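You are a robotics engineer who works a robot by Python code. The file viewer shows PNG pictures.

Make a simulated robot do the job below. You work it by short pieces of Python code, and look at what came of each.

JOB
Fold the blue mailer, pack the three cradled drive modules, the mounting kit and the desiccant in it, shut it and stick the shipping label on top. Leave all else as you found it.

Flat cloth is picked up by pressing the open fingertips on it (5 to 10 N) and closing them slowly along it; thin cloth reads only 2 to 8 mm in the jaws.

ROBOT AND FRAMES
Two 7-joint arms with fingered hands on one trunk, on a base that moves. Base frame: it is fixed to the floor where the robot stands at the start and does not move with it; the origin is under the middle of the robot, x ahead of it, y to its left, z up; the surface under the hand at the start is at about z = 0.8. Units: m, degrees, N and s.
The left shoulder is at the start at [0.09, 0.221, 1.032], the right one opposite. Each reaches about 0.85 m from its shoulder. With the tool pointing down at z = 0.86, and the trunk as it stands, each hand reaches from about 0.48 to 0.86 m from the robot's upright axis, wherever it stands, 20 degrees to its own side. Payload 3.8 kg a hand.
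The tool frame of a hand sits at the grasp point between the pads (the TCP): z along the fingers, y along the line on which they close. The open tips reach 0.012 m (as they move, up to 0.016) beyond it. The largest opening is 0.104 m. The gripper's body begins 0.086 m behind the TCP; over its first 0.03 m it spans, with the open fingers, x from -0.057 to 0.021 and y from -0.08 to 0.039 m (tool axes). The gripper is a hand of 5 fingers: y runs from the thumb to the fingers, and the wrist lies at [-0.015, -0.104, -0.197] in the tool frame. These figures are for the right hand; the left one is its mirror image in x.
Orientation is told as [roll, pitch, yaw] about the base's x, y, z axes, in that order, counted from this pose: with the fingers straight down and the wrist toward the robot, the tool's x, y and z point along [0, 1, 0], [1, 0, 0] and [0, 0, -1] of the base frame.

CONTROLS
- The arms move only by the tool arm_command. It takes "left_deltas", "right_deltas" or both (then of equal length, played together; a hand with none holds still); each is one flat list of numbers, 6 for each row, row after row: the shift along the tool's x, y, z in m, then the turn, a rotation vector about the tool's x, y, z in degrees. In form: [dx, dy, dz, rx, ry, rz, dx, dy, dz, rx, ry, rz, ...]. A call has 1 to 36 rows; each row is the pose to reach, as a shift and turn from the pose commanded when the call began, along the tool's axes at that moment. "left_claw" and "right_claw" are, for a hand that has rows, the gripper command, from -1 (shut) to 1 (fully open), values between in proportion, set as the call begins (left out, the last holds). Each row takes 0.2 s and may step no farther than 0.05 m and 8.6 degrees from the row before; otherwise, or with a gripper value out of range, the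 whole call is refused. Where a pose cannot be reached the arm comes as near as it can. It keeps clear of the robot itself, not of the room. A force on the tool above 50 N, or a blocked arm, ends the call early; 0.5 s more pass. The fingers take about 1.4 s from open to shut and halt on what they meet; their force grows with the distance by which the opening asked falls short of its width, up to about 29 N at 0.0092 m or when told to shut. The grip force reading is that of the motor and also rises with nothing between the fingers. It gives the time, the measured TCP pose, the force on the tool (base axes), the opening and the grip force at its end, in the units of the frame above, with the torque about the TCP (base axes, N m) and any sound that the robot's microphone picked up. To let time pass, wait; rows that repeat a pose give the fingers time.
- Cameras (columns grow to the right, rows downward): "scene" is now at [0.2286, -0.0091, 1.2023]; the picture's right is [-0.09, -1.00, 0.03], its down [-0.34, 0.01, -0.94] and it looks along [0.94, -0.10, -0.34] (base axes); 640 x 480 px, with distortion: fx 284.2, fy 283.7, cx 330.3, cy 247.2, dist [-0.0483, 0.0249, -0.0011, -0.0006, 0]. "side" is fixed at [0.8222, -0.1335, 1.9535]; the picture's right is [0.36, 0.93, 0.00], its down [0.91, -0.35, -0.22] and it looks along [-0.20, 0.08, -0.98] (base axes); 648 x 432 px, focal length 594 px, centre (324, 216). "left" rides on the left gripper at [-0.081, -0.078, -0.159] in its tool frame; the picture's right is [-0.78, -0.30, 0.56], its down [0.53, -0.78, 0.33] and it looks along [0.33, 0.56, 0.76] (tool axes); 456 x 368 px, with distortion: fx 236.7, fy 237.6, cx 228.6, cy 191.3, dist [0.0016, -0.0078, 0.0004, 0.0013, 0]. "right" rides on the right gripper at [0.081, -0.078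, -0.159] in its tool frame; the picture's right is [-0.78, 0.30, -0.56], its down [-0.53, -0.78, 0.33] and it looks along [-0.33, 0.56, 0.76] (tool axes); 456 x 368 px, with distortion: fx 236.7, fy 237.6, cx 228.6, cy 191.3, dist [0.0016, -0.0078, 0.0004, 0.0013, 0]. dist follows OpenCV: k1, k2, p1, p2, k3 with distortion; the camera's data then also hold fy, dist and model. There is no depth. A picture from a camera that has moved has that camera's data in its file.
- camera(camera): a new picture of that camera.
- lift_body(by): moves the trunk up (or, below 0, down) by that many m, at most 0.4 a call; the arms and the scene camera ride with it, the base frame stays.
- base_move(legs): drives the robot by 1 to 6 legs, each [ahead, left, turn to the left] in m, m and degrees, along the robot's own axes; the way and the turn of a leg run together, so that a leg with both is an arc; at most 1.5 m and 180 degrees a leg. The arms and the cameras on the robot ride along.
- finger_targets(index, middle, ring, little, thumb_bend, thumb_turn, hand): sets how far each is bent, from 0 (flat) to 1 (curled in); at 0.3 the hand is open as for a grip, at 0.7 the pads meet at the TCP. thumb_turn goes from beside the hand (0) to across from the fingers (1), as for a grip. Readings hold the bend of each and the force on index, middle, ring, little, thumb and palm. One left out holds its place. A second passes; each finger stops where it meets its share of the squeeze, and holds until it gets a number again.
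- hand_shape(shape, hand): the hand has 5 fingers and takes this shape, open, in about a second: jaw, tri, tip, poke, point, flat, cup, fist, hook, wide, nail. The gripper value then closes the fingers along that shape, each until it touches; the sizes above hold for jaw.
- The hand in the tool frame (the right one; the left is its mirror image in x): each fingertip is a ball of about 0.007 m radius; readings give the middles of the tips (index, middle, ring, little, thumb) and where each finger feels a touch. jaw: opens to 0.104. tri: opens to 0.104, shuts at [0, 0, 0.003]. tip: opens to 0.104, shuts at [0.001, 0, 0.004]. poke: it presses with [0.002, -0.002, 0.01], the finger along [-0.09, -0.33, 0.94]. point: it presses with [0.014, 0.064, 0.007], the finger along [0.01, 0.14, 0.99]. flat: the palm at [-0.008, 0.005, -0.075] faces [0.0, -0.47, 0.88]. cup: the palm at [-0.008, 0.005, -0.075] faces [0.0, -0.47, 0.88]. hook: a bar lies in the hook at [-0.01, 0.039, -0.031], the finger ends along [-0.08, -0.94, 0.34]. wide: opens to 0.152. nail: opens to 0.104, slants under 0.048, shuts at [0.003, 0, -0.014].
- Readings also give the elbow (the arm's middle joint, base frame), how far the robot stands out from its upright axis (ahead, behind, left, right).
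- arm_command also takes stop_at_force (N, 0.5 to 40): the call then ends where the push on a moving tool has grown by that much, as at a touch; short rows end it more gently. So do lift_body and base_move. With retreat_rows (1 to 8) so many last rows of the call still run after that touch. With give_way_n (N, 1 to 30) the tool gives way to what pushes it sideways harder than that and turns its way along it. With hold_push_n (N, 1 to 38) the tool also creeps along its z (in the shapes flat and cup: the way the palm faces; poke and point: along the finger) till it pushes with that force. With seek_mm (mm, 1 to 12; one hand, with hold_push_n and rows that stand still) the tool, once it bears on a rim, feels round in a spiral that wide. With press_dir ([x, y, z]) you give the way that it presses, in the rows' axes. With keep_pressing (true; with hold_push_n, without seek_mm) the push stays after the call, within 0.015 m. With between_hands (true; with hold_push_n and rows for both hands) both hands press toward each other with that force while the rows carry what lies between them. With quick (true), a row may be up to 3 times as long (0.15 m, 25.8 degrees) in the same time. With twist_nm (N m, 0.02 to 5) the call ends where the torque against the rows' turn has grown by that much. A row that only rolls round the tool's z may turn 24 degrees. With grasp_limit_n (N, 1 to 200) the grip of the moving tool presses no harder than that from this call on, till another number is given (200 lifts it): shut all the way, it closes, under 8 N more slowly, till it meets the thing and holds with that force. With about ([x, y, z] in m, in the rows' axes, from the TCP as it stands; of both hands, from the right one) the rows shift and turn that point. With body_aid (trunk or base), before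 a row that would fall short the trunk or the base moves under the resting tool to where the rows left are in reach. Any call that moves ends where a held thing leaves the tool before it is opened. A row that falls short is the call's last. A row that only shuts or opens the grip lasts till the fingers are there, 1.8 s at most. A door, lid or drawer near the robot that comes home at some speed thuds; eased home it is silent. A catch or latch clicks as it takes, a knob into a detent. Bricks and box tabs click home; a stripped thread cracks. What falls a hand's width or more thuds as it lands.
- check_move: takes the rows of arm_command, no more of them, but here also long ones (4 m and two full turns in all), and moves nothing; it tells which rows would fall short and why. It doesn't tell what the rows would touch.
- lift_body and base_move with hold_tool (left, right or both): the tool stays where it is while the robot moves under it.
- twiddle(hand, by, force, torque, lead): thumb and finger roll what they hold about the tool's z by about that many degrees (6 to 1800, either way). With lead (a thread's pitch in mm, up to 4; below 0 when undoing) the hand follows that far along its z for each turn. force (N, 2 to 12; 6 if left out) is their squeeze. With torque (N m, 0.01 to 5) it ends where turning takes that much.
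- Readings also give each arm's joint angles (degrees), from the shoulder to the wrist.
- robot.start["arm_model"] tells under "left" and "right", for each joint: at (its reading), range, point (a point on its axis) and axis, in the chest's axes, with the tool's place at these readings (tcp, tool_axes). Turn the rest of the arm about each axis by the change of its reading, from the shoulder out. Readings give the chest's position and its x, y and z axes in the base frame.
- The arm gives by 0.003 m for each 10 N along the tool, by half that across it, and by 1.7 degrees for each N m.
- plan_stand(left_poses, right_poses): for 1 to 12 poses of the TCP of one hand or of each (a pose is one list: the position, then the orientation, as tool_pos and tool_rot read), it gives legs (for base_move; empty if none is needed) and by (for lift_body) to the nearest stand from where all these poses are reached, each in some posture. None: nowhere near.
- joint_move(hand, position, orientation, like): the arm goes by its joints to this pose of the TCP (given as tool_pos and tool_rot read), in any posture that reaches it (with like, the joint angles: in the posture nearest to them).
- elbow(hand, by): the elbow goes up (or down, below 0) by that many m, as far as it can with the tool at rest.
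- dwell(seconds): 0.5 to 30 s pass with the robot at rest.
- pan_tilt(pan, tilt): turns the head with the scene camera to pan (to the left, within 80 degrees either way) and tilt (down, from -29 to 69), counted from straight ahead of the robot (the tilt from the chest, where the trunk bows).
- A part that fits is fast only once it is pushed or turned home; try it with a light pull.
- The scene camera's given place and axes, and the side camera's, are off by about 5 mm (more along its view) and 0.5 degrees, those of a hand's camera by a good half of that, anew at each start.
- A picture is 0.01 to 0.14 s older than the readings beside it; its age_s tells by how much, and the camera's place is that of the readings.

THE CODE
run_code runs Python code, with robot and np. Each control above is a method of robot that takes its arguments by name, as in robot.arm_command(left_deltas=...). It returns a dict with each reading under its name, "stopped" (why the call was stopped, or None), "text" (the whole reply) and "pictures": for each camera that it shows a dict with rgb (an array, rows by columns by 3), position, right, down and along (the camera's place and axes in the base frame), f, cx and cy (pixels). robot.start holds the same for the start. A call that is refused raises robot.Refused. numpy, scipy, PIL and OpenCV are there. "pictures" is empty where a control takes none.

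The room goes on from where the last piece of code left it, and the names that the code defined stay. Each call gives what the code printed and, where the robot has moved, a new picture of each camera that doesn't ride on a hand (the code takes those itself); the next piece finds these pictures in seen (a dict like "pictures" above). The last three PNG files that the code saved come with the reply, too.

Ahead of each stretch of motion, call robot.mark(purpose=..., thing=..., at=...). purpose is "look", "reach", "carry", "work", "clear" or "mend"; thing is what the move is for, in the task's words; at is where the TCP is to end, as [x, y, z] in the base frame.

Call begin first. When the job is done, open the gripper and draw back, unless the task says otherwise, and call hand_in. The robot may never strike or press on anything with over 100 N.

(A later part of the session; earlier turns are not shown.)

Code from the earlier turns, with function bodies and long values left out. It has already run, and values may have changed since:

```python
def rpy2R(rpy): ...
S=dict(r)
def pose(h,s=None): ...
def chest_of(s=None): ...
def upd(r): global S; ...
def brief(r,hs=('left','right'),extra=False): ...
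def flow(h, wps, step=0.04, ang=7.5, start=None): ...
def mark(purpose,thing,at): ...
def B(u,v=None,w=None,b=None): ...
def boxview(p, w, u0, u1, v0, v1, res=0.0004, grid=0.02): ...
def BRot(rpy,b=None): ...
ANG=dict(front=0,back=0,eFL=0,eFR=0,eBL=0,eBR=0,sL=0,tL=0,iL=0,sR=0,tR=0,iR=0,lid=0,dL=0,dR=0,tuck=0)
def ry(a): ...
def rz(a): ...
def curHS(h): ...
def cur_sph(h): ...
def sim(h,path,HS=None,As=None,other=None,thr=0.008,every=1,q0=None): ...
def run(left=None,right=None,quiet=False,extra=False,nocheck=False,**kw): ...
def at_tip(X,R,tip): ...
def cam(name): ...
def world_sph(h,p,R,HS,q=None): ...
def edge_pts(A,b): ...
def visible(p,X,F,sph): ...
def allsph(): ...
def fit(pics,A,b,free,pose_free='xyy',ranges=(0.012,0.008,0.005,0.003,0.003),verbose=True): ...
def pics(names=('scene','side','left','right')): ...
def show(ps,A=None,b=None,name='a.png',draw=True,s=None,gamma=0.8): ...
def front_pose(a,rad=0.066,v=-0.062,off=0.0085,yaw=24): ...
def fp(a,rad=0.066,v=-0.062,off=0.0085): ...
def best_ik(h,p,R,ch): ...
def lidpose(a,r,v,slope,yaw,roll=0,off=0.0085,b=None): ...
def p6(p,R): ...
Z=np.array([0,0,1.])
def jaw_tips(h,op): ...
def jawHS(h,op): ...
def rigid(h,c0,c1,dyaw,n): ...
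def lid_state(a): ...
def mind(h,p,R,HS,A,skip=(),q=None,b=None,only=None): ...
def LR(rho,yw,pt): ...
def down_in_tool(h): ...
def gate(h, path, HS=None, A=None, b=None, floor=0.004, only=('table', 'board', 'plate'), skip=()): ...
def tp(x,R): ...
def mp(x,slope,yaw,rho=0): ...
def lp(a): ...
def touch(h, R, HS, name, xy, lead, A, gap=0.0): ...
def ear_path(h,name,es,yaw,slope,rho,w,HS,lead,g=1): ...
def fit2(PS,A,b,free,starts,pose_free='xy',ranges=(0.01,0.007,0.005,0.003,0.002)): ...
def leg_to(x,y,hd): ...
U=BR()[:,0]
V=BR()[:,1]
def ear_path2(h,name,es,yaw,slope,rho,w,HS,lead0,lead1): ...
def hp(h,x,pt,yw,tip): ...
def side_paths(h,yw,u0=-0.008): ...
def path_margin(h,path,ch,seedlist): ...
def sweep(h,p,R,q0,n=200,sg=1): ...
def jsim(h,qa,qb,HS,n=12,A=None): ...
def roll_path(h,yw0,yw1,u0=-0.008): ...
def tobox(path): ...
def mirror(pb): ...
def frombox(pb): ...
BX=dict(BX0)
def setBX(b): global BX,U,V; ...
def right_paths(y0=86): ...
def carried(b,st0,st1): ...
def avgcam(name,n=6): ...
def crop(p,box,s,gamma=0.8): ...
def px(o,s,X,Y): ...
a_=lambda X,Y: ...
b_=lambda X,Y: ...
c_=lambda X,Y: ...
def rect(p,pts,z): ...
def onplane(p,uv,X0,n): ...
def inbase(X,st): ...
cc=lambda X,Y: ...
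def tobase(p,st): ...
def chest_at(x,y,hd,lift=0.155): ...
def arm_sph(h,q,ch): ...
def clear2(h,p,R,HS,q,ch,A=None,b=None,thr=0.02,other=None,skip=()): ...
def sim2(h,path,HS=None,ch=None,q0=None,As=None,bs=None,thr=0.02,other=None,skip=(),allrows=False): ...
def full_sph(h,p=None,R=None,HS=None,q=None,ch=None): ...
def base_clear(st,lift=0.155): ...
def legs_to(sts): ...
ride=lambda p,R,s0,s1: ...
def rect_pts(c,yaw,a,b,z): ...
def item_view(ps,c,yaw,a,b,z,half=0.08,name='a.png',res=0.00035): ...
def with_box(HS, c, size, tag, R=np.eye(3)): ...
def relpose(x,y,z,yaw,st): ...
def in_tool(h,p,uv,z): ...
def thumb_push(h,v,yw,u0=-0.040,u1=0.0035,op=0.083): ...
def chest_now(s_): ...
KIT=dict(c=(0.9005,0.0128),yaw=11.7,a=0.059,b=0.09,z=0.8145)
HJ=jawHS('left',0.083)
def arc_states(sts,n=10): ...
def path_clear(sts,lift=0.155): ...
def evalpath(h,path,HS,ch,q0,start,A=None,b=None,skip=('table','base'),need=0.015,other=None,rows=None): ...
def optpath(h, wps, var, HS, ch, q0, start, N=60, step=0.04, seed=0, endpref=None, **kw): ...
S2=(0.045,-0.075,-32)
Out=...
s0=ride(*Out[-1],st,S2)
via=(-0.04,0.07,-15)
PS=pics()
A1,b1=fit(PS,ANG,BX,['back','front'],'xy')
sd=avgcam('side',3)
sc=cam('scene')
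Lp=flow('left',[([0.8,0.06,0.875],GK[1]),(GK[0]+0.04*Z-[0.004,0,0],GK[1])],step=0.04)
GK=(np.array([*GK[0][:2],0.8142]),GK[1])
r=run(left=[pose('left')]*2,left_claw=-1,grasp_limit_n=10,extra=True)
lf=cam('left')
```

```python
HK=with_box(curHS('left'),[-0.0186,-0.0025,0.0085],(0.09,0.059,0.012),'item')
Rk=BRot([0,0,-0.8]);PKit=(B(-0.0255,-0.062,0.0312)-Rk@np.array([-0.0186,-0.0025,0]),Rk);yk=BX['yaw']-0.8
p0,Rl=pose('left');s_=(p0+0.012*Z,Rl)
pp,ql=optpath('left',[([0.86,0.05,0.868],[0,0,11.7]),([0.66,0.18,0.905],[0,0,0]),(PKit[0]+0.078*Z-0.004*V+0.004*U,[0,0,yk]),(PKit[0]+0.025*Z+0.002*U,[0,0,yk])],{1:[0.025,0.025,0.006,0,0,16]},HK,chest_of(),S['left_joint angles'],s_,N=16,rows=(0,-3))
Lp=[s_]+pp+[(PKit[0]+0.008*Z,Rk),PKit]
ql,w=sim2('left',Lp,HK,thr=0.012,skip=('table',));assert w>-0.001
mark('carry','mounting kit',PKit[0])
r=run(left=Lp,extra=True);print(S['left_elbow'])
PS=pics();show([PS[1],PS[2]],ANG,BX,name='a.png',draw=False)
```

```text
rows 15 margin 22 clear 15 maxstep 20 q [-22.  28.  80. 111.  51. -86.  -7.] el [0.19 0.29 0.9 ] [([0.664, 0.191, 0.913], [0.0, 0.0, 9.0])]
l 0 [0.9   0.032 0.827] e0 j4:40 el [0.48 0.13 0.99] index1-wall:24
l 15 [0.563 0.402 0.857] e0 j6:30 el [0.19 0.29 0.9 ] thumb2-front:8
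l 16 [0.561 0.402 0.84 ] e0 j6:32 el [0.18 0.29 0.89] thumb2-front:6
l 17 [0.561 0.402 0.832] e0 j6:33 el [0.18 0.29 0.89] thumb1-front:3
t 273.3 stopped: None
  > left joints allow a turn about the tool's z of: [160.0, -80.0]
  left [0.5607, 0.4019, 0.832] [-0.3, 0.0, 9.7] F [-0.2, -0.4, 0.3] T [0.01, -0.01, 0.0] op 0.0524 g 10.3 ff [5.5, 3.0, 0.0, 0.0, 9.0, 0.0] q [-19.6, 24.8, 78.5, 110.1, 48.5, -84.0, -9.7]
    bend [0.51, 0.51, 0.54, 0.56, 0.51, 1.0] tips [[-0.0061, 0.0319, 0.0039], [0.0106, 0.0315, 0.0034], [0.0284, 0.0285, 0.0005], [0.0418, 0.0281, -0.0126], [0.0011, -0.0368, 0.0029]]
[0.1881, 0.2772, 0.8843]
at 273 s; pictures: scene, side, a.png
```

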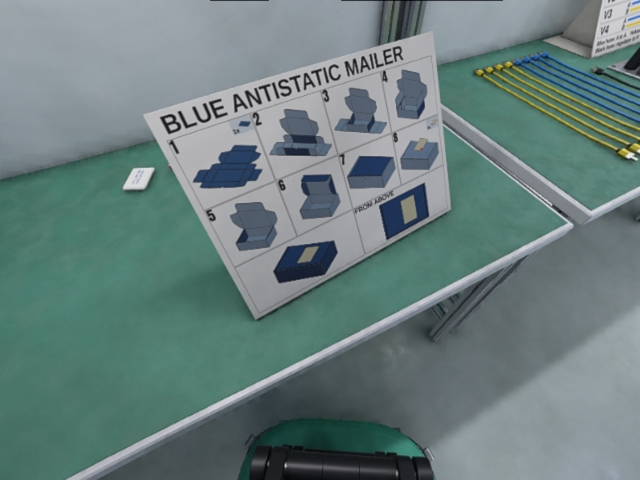

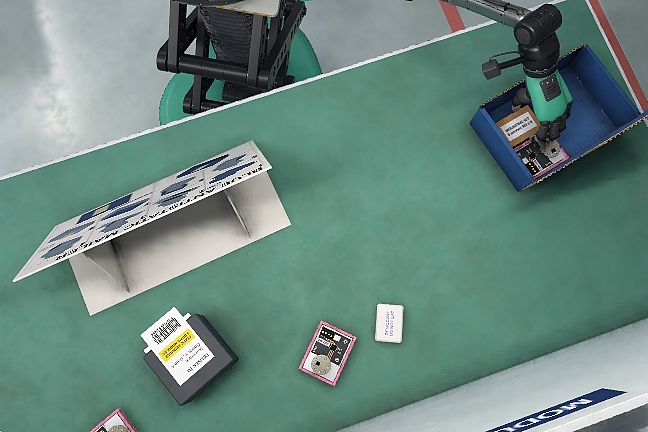

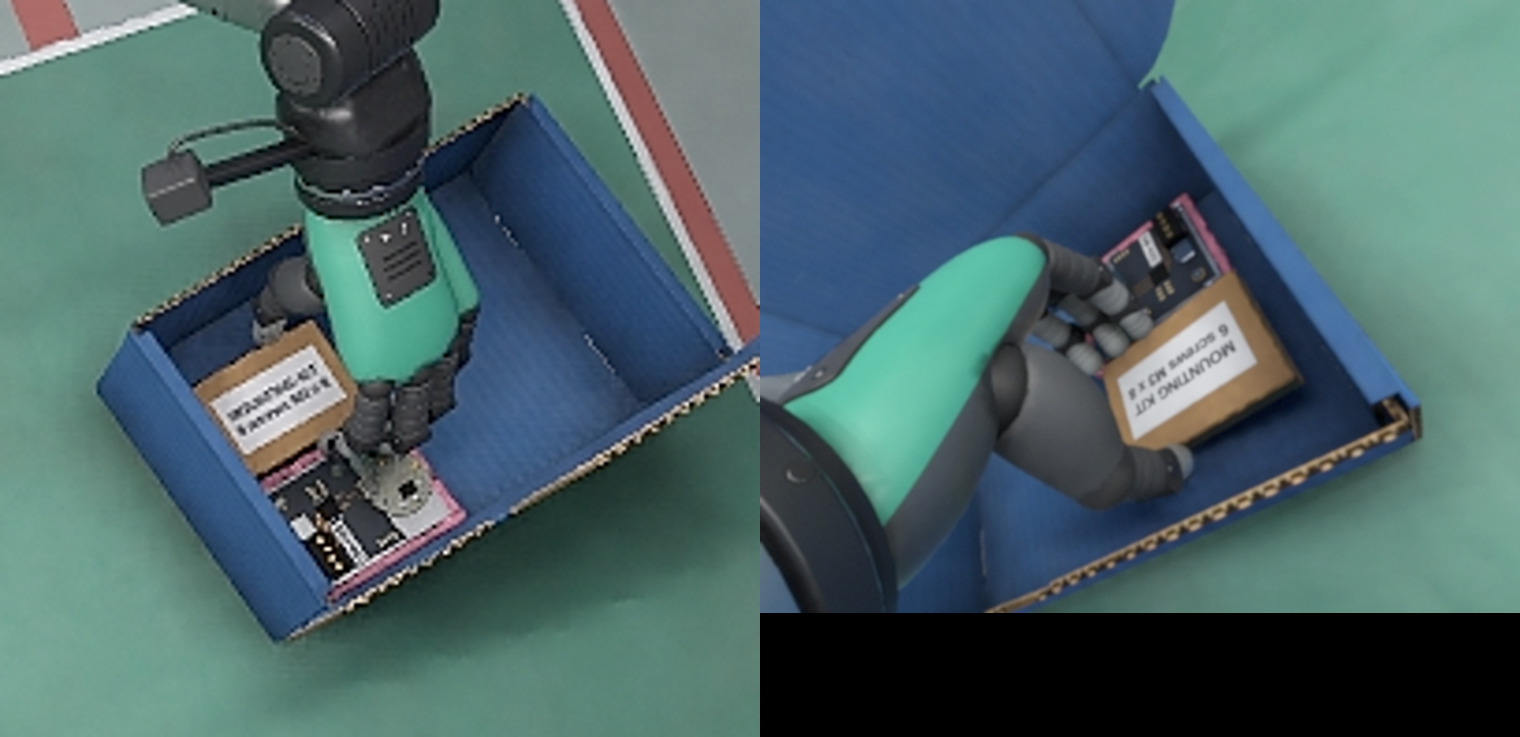

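```python
p0,Rl=pose('left')
DES=dict(c=(0.8277,-0.001),yaw=63.5,a=0.0503,b=0.0703,z=0.808)
GD=(np.array([0.8277,-0.001,0.8125])+rz(63.5)@[0,-0.004,0],rpy2R([0,0,63.5]))
s_=(p0+0.001*U,Rl)
pd,ql=optpath('left',[(p0+0.072*Z+0.008*U,[0,0,12]),([0.655,0.18,0.905],[0,0,25]),(GD[0]+0.045*Z-[0.005,0,0],[0,0,63.5])],{1:[0.025,0.025,0.006,8,10,20]},jawHS('left',0.068),chest_of(),S['left_joint angles'],s_,N=20,rows=(2,0))
ql,w=sim2('left',pd+[GD],jawHS('left',0.068),thr=0.012,skip=('table',));print(ql.round())
mark('clear','mounting kit',p0)
r=run(left=[s_]*2,left_claw=2*0.067/0.104-1,extra=True)
PS=pics();show([PS[1],PS[2]],ANG,BX,name='a.png',draw=False)
```

```text
rows 16 margin 6 clear 15 maxstep 21 q [  73.   34.  -37.   53.   11. -105.   90.] el [0.49 0.08 1.  ] [([0.661, 0.164, 0.911], [-6.0, 9.0, 10.0])]
l 0 [0.564 0.403 0.871] e0 j6:26 el [0.2  0.29 0.89] thumb2-front:9
l 13 [0.775 0.032 0.879] e0 j6:7 el [0.47 0.18 0.99] 
l 14 [0.8   0.013 0.869] e0 j6:7 el [0.48 0.14 0.99] 
l 16 [ 0.831 -0.003  0.812] e0 j6:16 el [0.49 0.08 1.  ] 
[ 72.  32. -39.  48.  12. -99.  93.]
t 275.0 stopped: None
  > left joints allow a turn about the tool's z of: [160.0, -80.0]
  left [0.5628, 0.4015, 0.831] [-0.3, 0.0, 9.7] F [0.5, 0.5, -0.4] T [-0.01, 0.0, 0.0] op 0.0664 g 0.1 ff [0.1, 0.0, 0.0, 0.1, 0.1, 0.1] q [-19.5, 24.9, 78.3, 110.1, 48.4, -83.9, -9.6]
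    bend [0.44, 0.45, 0.44, 0.44, 0.44, 1.0] tips [[-0.0065, 0.0413, 0.0047], [0.0112, 0.0398, 0.0041], [0.0272, 0.0397, 0.0016], [0.043, 0.0431, -0.0123], [0.0013, -0.0422, 0.0034]]
at 275 s; pictures: scene, side, a.png
```

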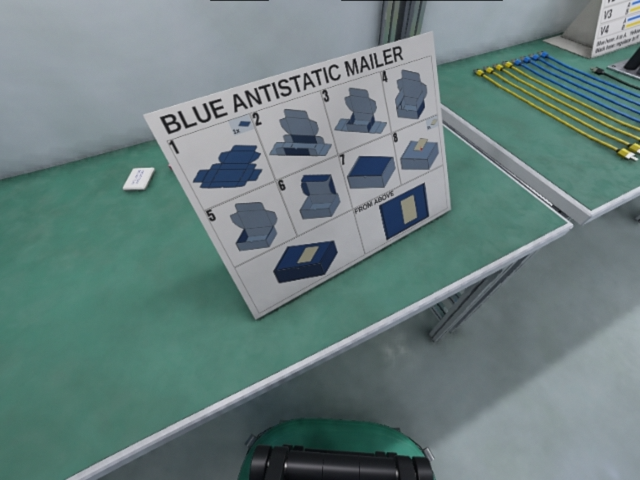

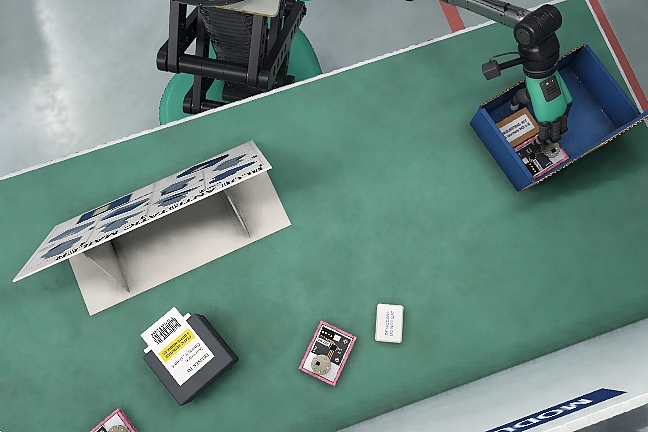

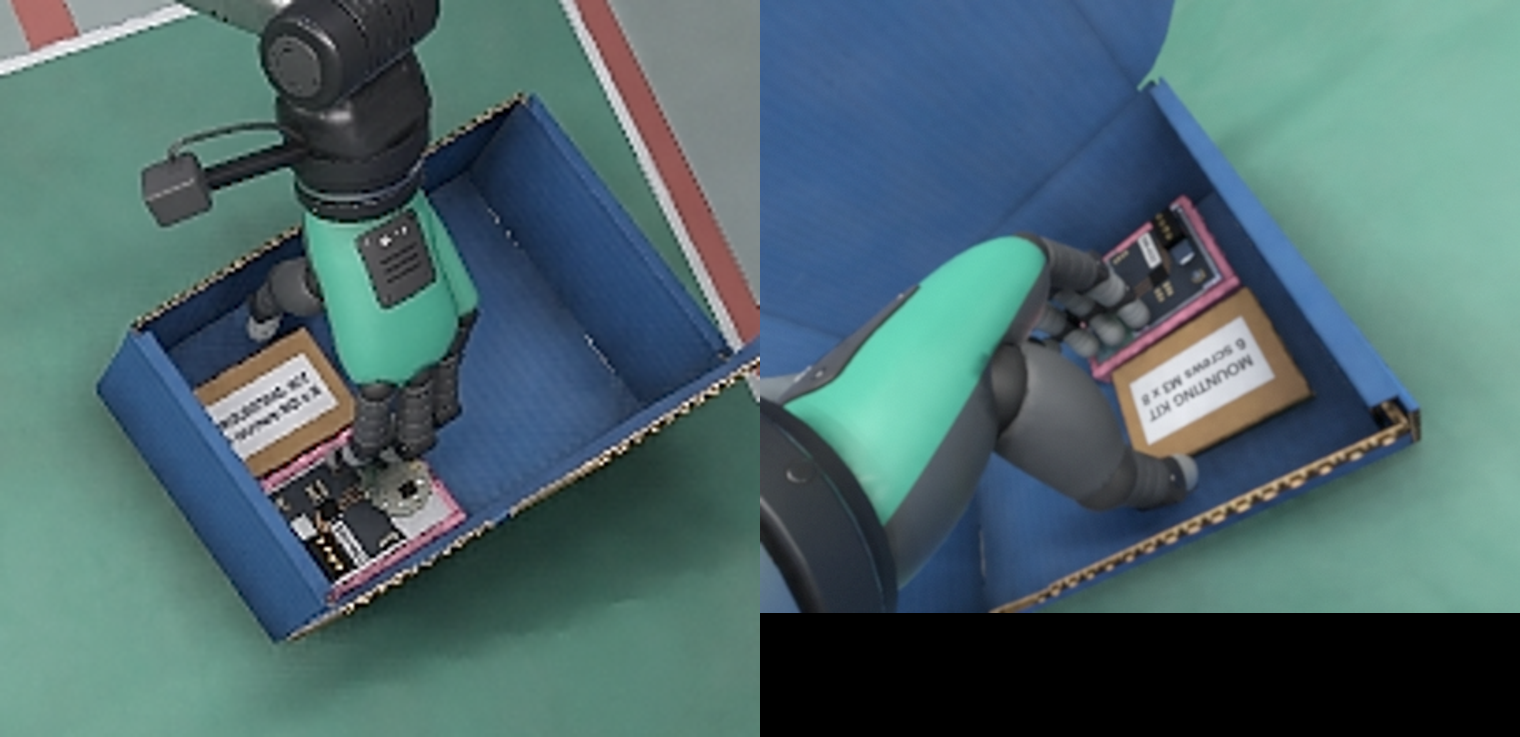

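```python
pd=flow('left',[(p0+0.072*Z+0.008*U,rpy2R([0,0,12])),([0.661,0.164,0.908],rpy2R([-6,5,10])),(GD[0]+0.034*Z-[0.004,0,0],GD[1])])
ql,w=sim2('left',pd+[GD],jawHS('left',0.068),thr=0.012,skip=('table',));print(ql.round());assert w>0.004
mark('reach','desiccant',GD[0])
r=run(left=pd);print(S['left_elbow'])
lf=cam('left');item_view([lf,cam('scene')],**DES,name='b.png',half=0.07,res=0.0002)
crop(lf,(150,170,400,368),5,1.0).save('a.png')
```

```text
l 0 [0.564 0.403 0.87 ] e0 j6:26 el [0.2  0.29 0.89] thumb2-front:9
l 13 [0.776 0.032 0.871] e0 j6:7 el [0.46 0.18 0.98] 
l 14 [0.801 0.014 0.859] e0 j6:7 el [0.48 0.13 0.98] 
l 16 [ 0.831 -0.003  0.812] e0 j6:15 el [0.49 0.07 0.99] 
[  71.   31.  -36.   48.    9. -100.   92.]
t 278.8 stopped: None
  > left joints allow a turn about the tool's z of: [140.0, -20.0]
  left [0.8256, -0.0035, 0.8463] [0.0, 0.1, 63.3] F [-0.2, -0.8, 0.3] T [0.01, -0.02, 0.0] op 0.067 g 0.0 ff [0.0, 0.0, 0.0, 0.0, 0.0, 0.1] q [71.5, 32.2, -33.6, 52.7, 7.8, -104.5, 89.4]
[0.4891, 0.0809, 0.9952]
at 279 s; pictures: scene, side, b.png, a.png
```

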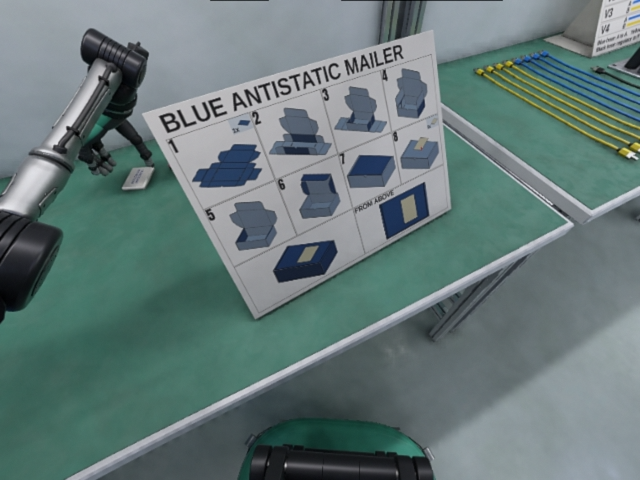

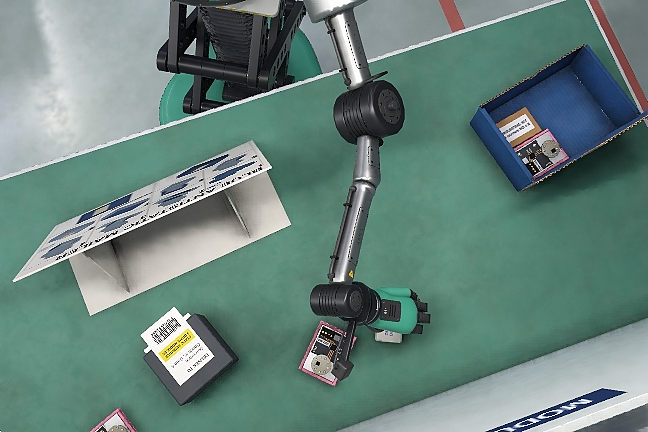

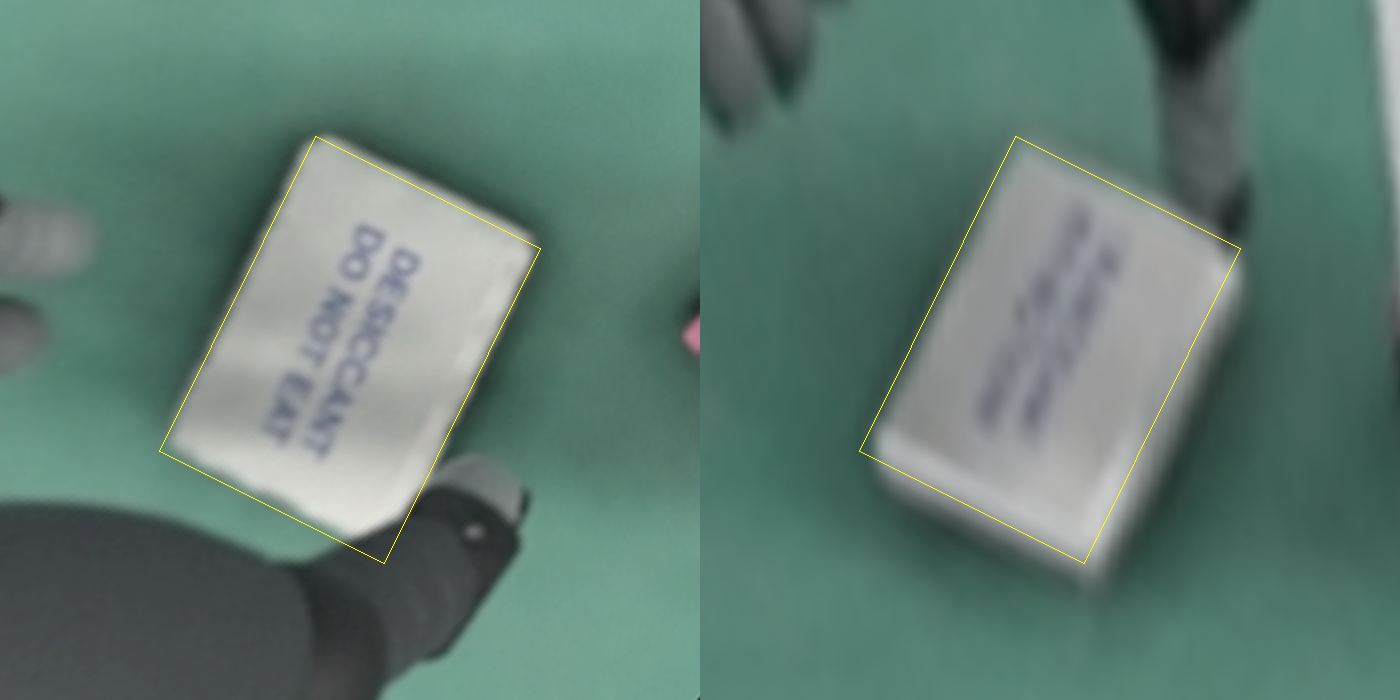

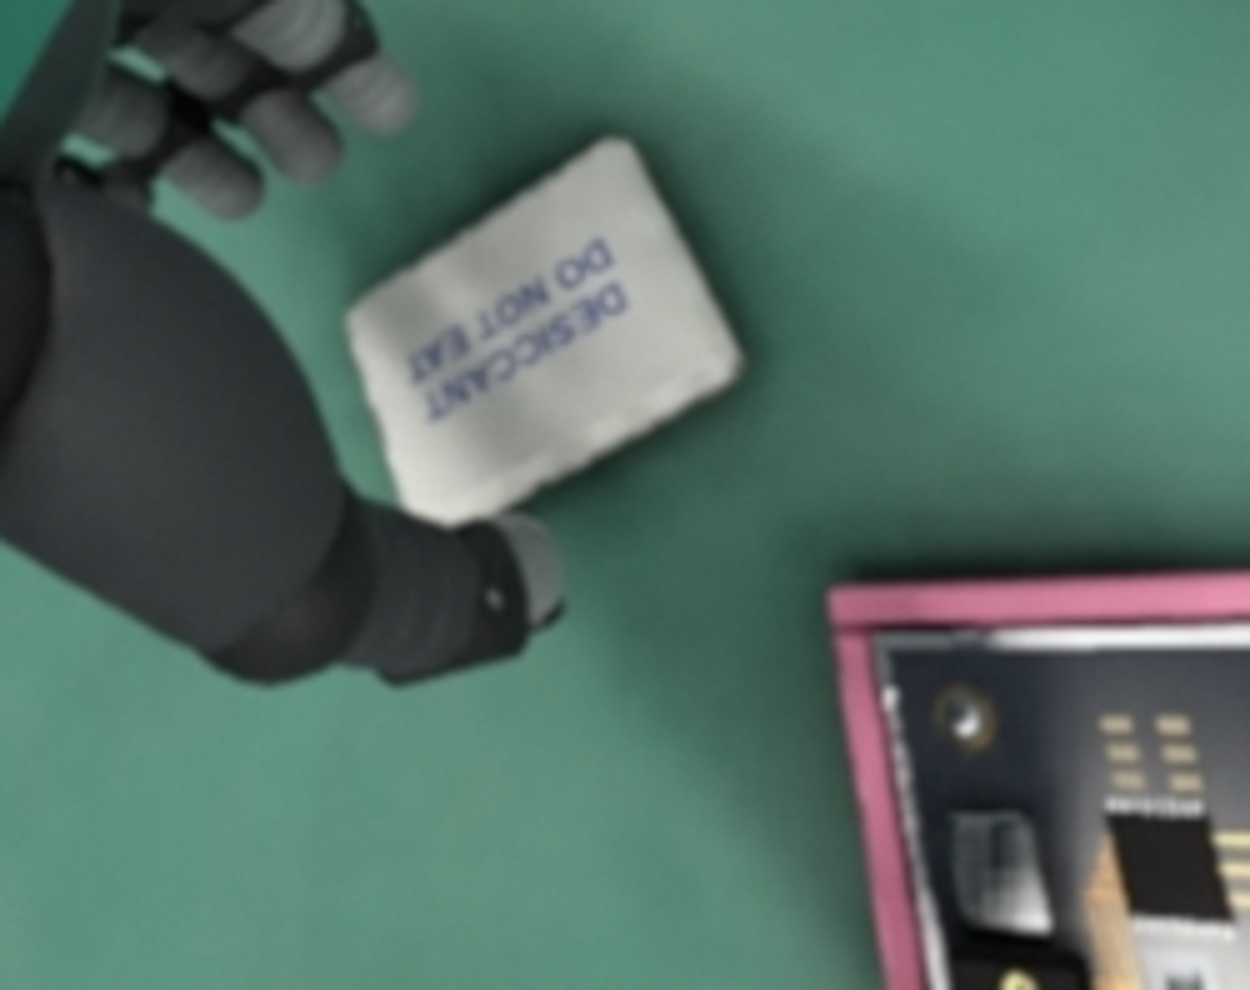

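```python
GD=(np.array([0.8285,0.0,0.8122])+rz(63.5)@[0,-0.004,0],rpy2R([0,0,63.5]))
r=run(left=[(GD[0]+0.017*Z-[0.002,0,0],GD[1]),(GD[0]+0.005*Z,GD[1]),GD])
r=run(left=[pose('left')]*2,left_claw=-1,grasp_limit_n=8,extra=True);print(S['left_touch'])
lf=cam('left');crop(lf,(150,170,400,368),5,1.0).save('a.png')
```

```text
t 279.8 stopped: None
  > left joints allow a turn about the tool's z of: [140.0, -10.0]
  left [0.8325, -0.0032, 0.8133] [0.2, 0.1, 63.3] F [-0.7, 0.4, -0.2] T [-0.03, 0.02, 0.0] op 0.067 g 0.1 ff [0.0, 0.0, 0.0, 0.0, 0.1, 0.0] q [70.8, 30.2, -33.8, 46.9, 6.9, -99.3, 90.4]
t 281.3 stopped: None
  > left joints allow a turn about the tool's z of: [140.0, -10.0]
  left [0.8325, -0.0031, 0.8135] [0.2, 0.0, 63.3] F [-0.4, -0.5, 0.4] T [0.04, 0.04, -0.02] op 0.0454 g 8.0 ff [4.0, 1.1, 1.9, 0.1, 7.3, 0.0] q [70.8, 30.3, -33.8, 47.0, 6.9, -99.3, 90.3]
    bend [0.53, 0.53, 0.55, 0.57, 0.53, 1.0] tips [[-0.0056, 0.0289, 0.0037], [0.0102, 0.0296, 0.0034], [0.0276, 0.0272, -0.0002], [0.0417, 0.0258, -0.0121], [-0.0011, -0.0311, 0.003]]
[[-0.0067, 0.025, 0.0046], [0.011, 0.0222, 0.0032], [0.0277, 0.0217, 0.004], None, [-0.0004, -0.0262, 0.0031]]
at 281 s; pictures: scene, side, a.png
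```

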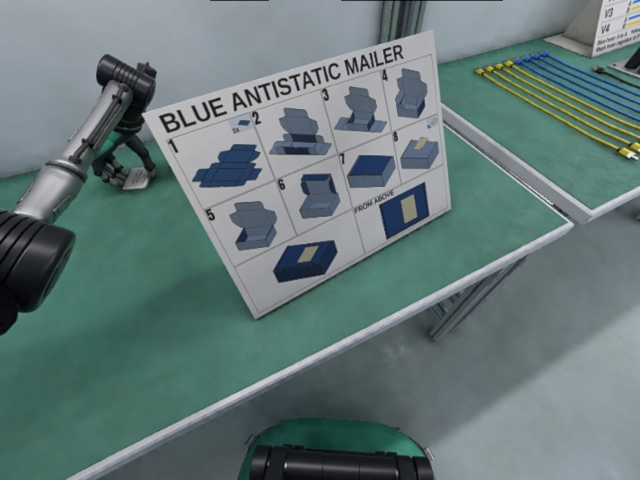

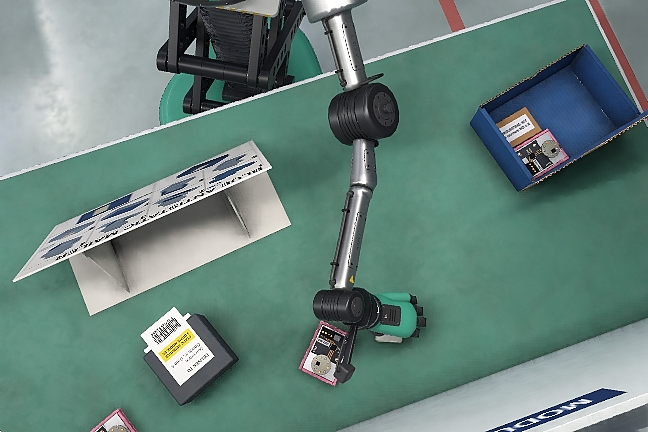

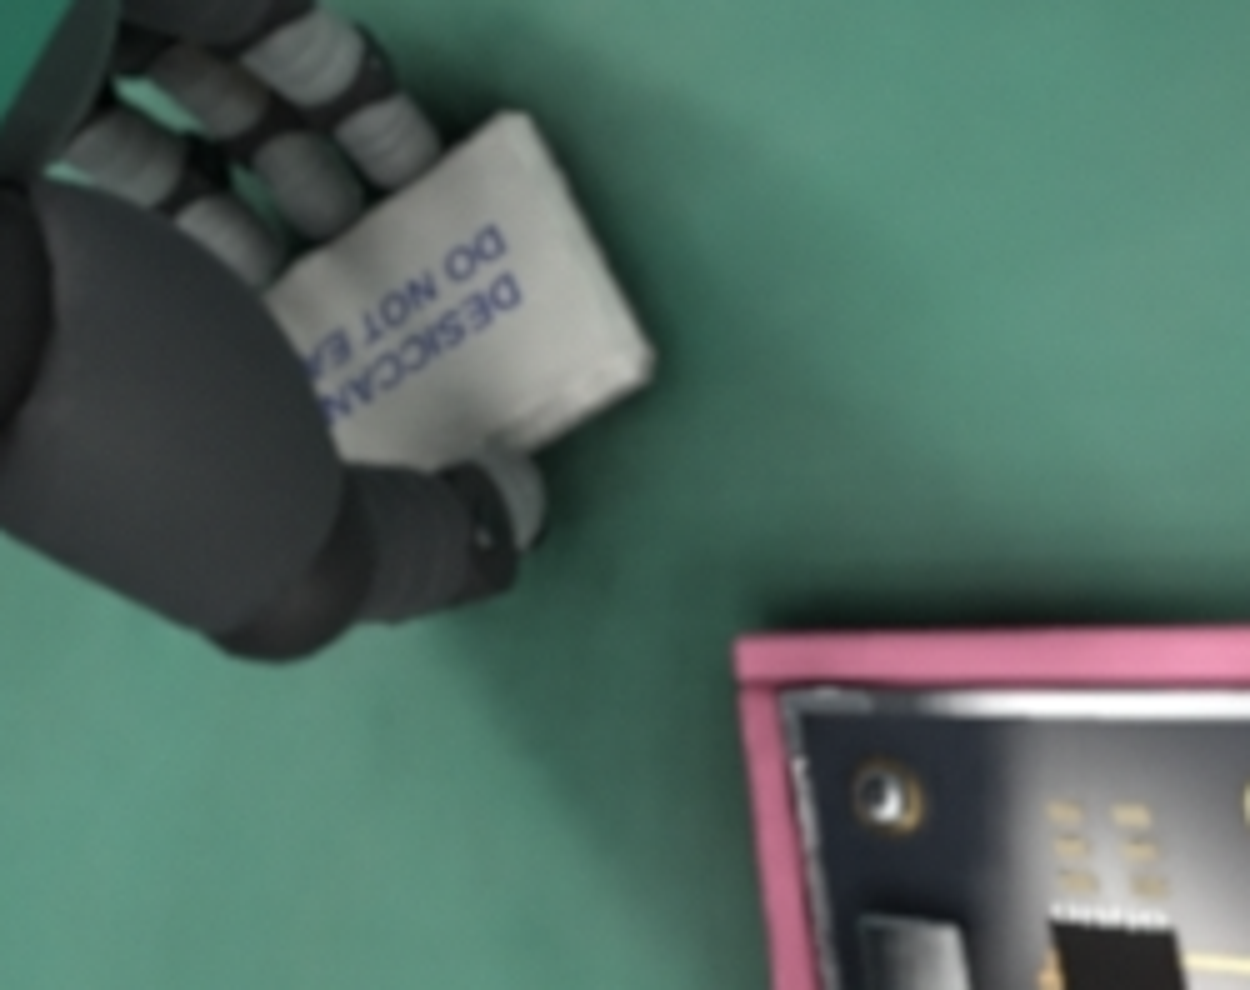

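```python
HD=with_box(curHS('left'),[0.004,-0.001,0.008],(0.07,0.05,0.01),'item')
Rk=BRot([0,0,-2.5]);PD=(B(-0.0245,-0.060,0.0305)-Rk@np.array([0.004,-0.001,0]),Rk);yk=BX['yaw']-2.5
p0,Rl=pose('left');s_=(p0+0.02*Z,Rl)
pp,ql=optpath('left',[([0.80,0.025,0.862],[0,0,50]),([0.66,0.18,0.905],[0,0,10]),(PD[0]+0.078*Z-0.004*V+0.004*U,[0,0,yk]),(PD[0]+0.025*Z+0.002*U,[0,0,yk])],{0:[0.01,0.01,0.004,0,0,8],1:[0.025,0.025,0.006,0,0,16]},HD,chest_of(),S['left_joint angles'],s_,N=16,rows=(0,-3))
Lp=[(p0+0.008*Z,Rl),s_]+pp+[(PD[0]+0.008*Z,Rk),PD]
ql,w=sim2('left',Lp,HD,thr=0.012,skip=('table',));assert w>0.001
mark('carry','desiccant',PD[0])
r=run(left=Lp,extra=True);print(S['left_elbow'])
PS=pics();show([PS[1],PS[2]],ANG,BX,name='a.png',draw=False)
```

```text
rows 14 margin 10 clear 14 maxstep 27 q [-26.  28.  78. 114.  54. -83.  -4.] el [0.18 0.3  0.9 ] [([0.798, 0.036, 0.867], [0.0, 0.0, 49.0]), ([0.681, 0.166, 0.903], [0.0, 0.0, 18.0])]
l 15 [0.565 0.382 0.856] e0 j4:30 el [0.18 0.3  0.91] thumb2-front:11
l 16 [0.564 0.382 0.84 ] e0 j4:31 el [0.17 0.29 0.9 ] thumb1-front:5
l 17 [0.564 0.382 0.832] e0 j4:31 el [0.17 0.29 0.9 ] thumb1-front:4
t 286.0 stopped: None
  > left joints allow a turn about the tool's z of: [160.0, -80.0]
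  left [0.561, 0.3831, 0.8323] [0.1, 0.1, 8.2] F [0.2, 0.5, 0.6] T [0.04, -0.02, 0.0] op 0.0444 g 8.2 ff [4.1, 2.0, 1.6, 0.0, 7.1, 0.0] q [-26.4, 25.1, 76.3, 113.5, 52.1, -80.0, -5.0]
    bend [0.54, 0.53, 0.58, 0.58, 0.53, 1.0] tips [[-0.0056, 0.0289, 0.0037], [0.0105, 0.0291, 0.0039], [0.0285, 0.0241, 0.0002], [0.0419, 0.0249, -0.0123], [-0.0004, -0.032, 0.0027]]
[0.1676, 0.2879, 0.8979]
at 286 s; pictures: scene, side, a.png
```

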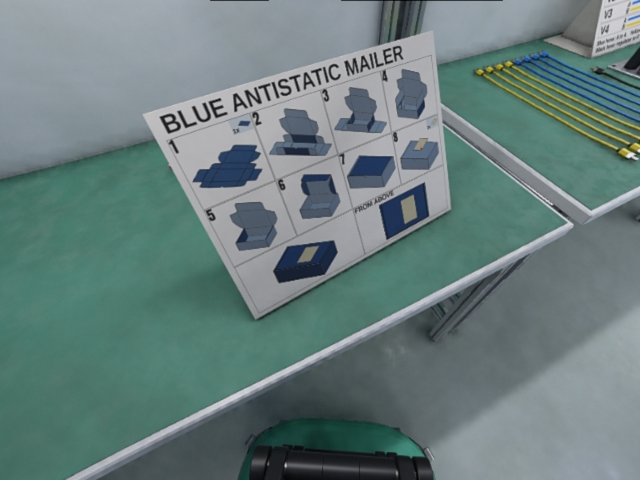

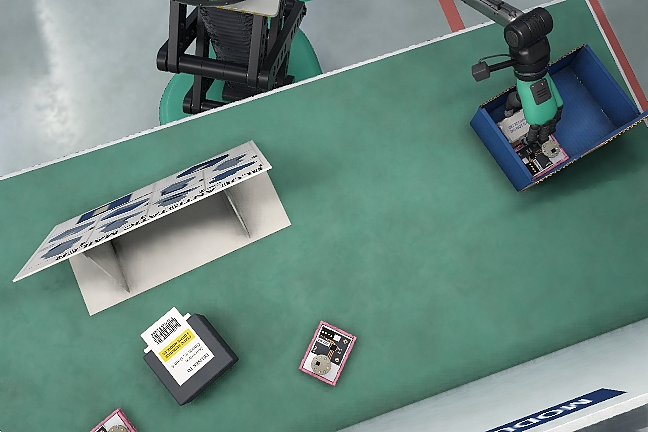

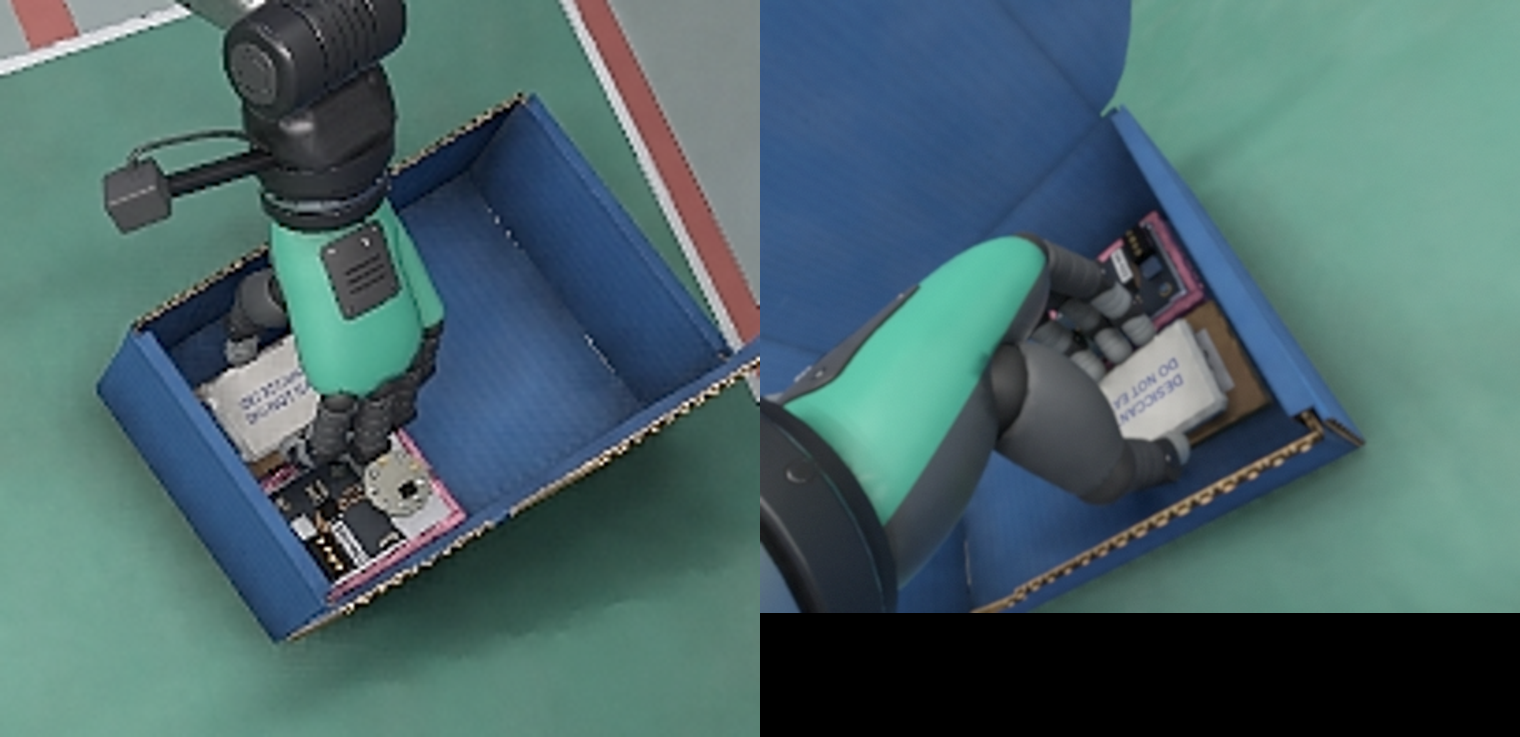

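```python
p0,Rl=pose('left')
MB=dict(c=(0.8368,-0.130),yaw=43.5,a=0.074,b=0.098,z=0.815)
GB=(np.array([0.8368,-0.130,0.8145]),rpy2R([0,0,-46.5]))
s_=(p0+0.001*U,Rl)
pb,ql=optpath('left',[(p0+0.072*Z+0.008*U,[0,0,9]),([0.651,0.173,0.9],[4,1,-14]),(GB[0]+0.05*Z+[-0.006,0.006,0],[0,0,-46.5])],{1:[0.025,0.025,0.006,8,10,20]},jawHS('left',0.06),chest_of(),S['left_joint angles'],s_,N=30,rows=(2,0))
ql,w=sim2('left',pb+[GB],jawHS('left',0.06),thr=0.012,skip=('table',));print(ql.round());assert w>0.004 and ql[1]<90
mark('clear','desiccant',p0)
r=run(left=[s_]*2,left_claw=2*0.058/0.104-1)
mark('reach','second drive module',GB[0])
r=run(left=pb);print(S['left_elbow'])
r=upd(robot.hand_shape(shape='wide',hand='left'));brief(r,['left'],extra=True)
lf=cam('left');item_view([lf],**MB,name='b.png',half=0.09,res=0.0003)
sd=avgcam('side',3);boxview(sd,0.016,-0.1,0.1,-0.14,0.14,res=0.0003).save('a.png')
```

```text
rows 18 margin 26 clear 11 maxstep 27 q [ 69.  40. -32.  58.  58. -68. -14.] el [0.49 0.12 1.  ] [([0.647, 0.155, 0.903], [1.0, -7.0, -38.0])]
l 0 [0.564 0.384 0.871] e0 j6:30 el [0.18 0.3  0.91] thumb2-front:9
l 4 [0.597 0.308 0.904] e0 j4:28 el [0.21 0.31 0.92] thumb3-sR:11 thumb3-tR:11
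l 18 [ 0.837 -0.13   0.814] e0 j4:42 el [0.48 0.1  0.99] 
[ 67.  37. -33.  52.  58. -62. -18.]
t 287.3 stopped: None
  > left joints allow a turn about the tool's z of: [160.0, -80.0]
  left [0.5618, 0.3824, 0.8326] [0.1, 0.1, 8.3] F [-0.5, -0.5, 0.6] T [0.02, -0.01, 0.0] op 0.0569 g 0.1 ff [0.0, 0.1, 0.0, 0.0, 0.0, 0.0] q [-26.3, 25.1, 76.1, 113.4, 51.9, -80.0, -4.9]
t 291.6 stopped: None
  > left joints allow a turn about the tool's z of: [30.0, -100.0]
  left [0.8301, -0.1257, 0.8661] [0.4, 0.0, -46.7] F [-0.4, -0.3, 0.4] T [0.01, 0.01, -0.01] op 0.057 g 0.1 ff [0.0, 0.1, 0.0, 0.1, 0.1, 0.0] q [68.7, 38.5, -29.7, 58.5, 56.2, -69.3, -14.8]
[0.4839, 0.1131, 0.9943]
t 292.5 stopped: None
  left [0.8313, -0.1254, 0.8655] [0.3, -0.1, -46.7] F [0.1, -0.5, 0.6] T [-0.04, -0.01, 0.02] op 0.1515 g 0.1 ff [0.0, 0.0, 0.0, 0.0, 0.1, 0.1] q [68.5, 38.6, -29.6, 58.6, 56.2, -69.2, -14.8]
    bend [0.15, 0.17, 0.16, 0.06, 0.0, 1.0] tips [[-0.006, 0.0829, -0.014], [0.0116, 0.0811, -0.013], [0.0275, 0.0783, -0.0137], [0.0451, 0.0737, -0.0333], [0.0003, -0.083, -0.0148]]
at 293 s; pictures: scene, side, b.png, a.png
```

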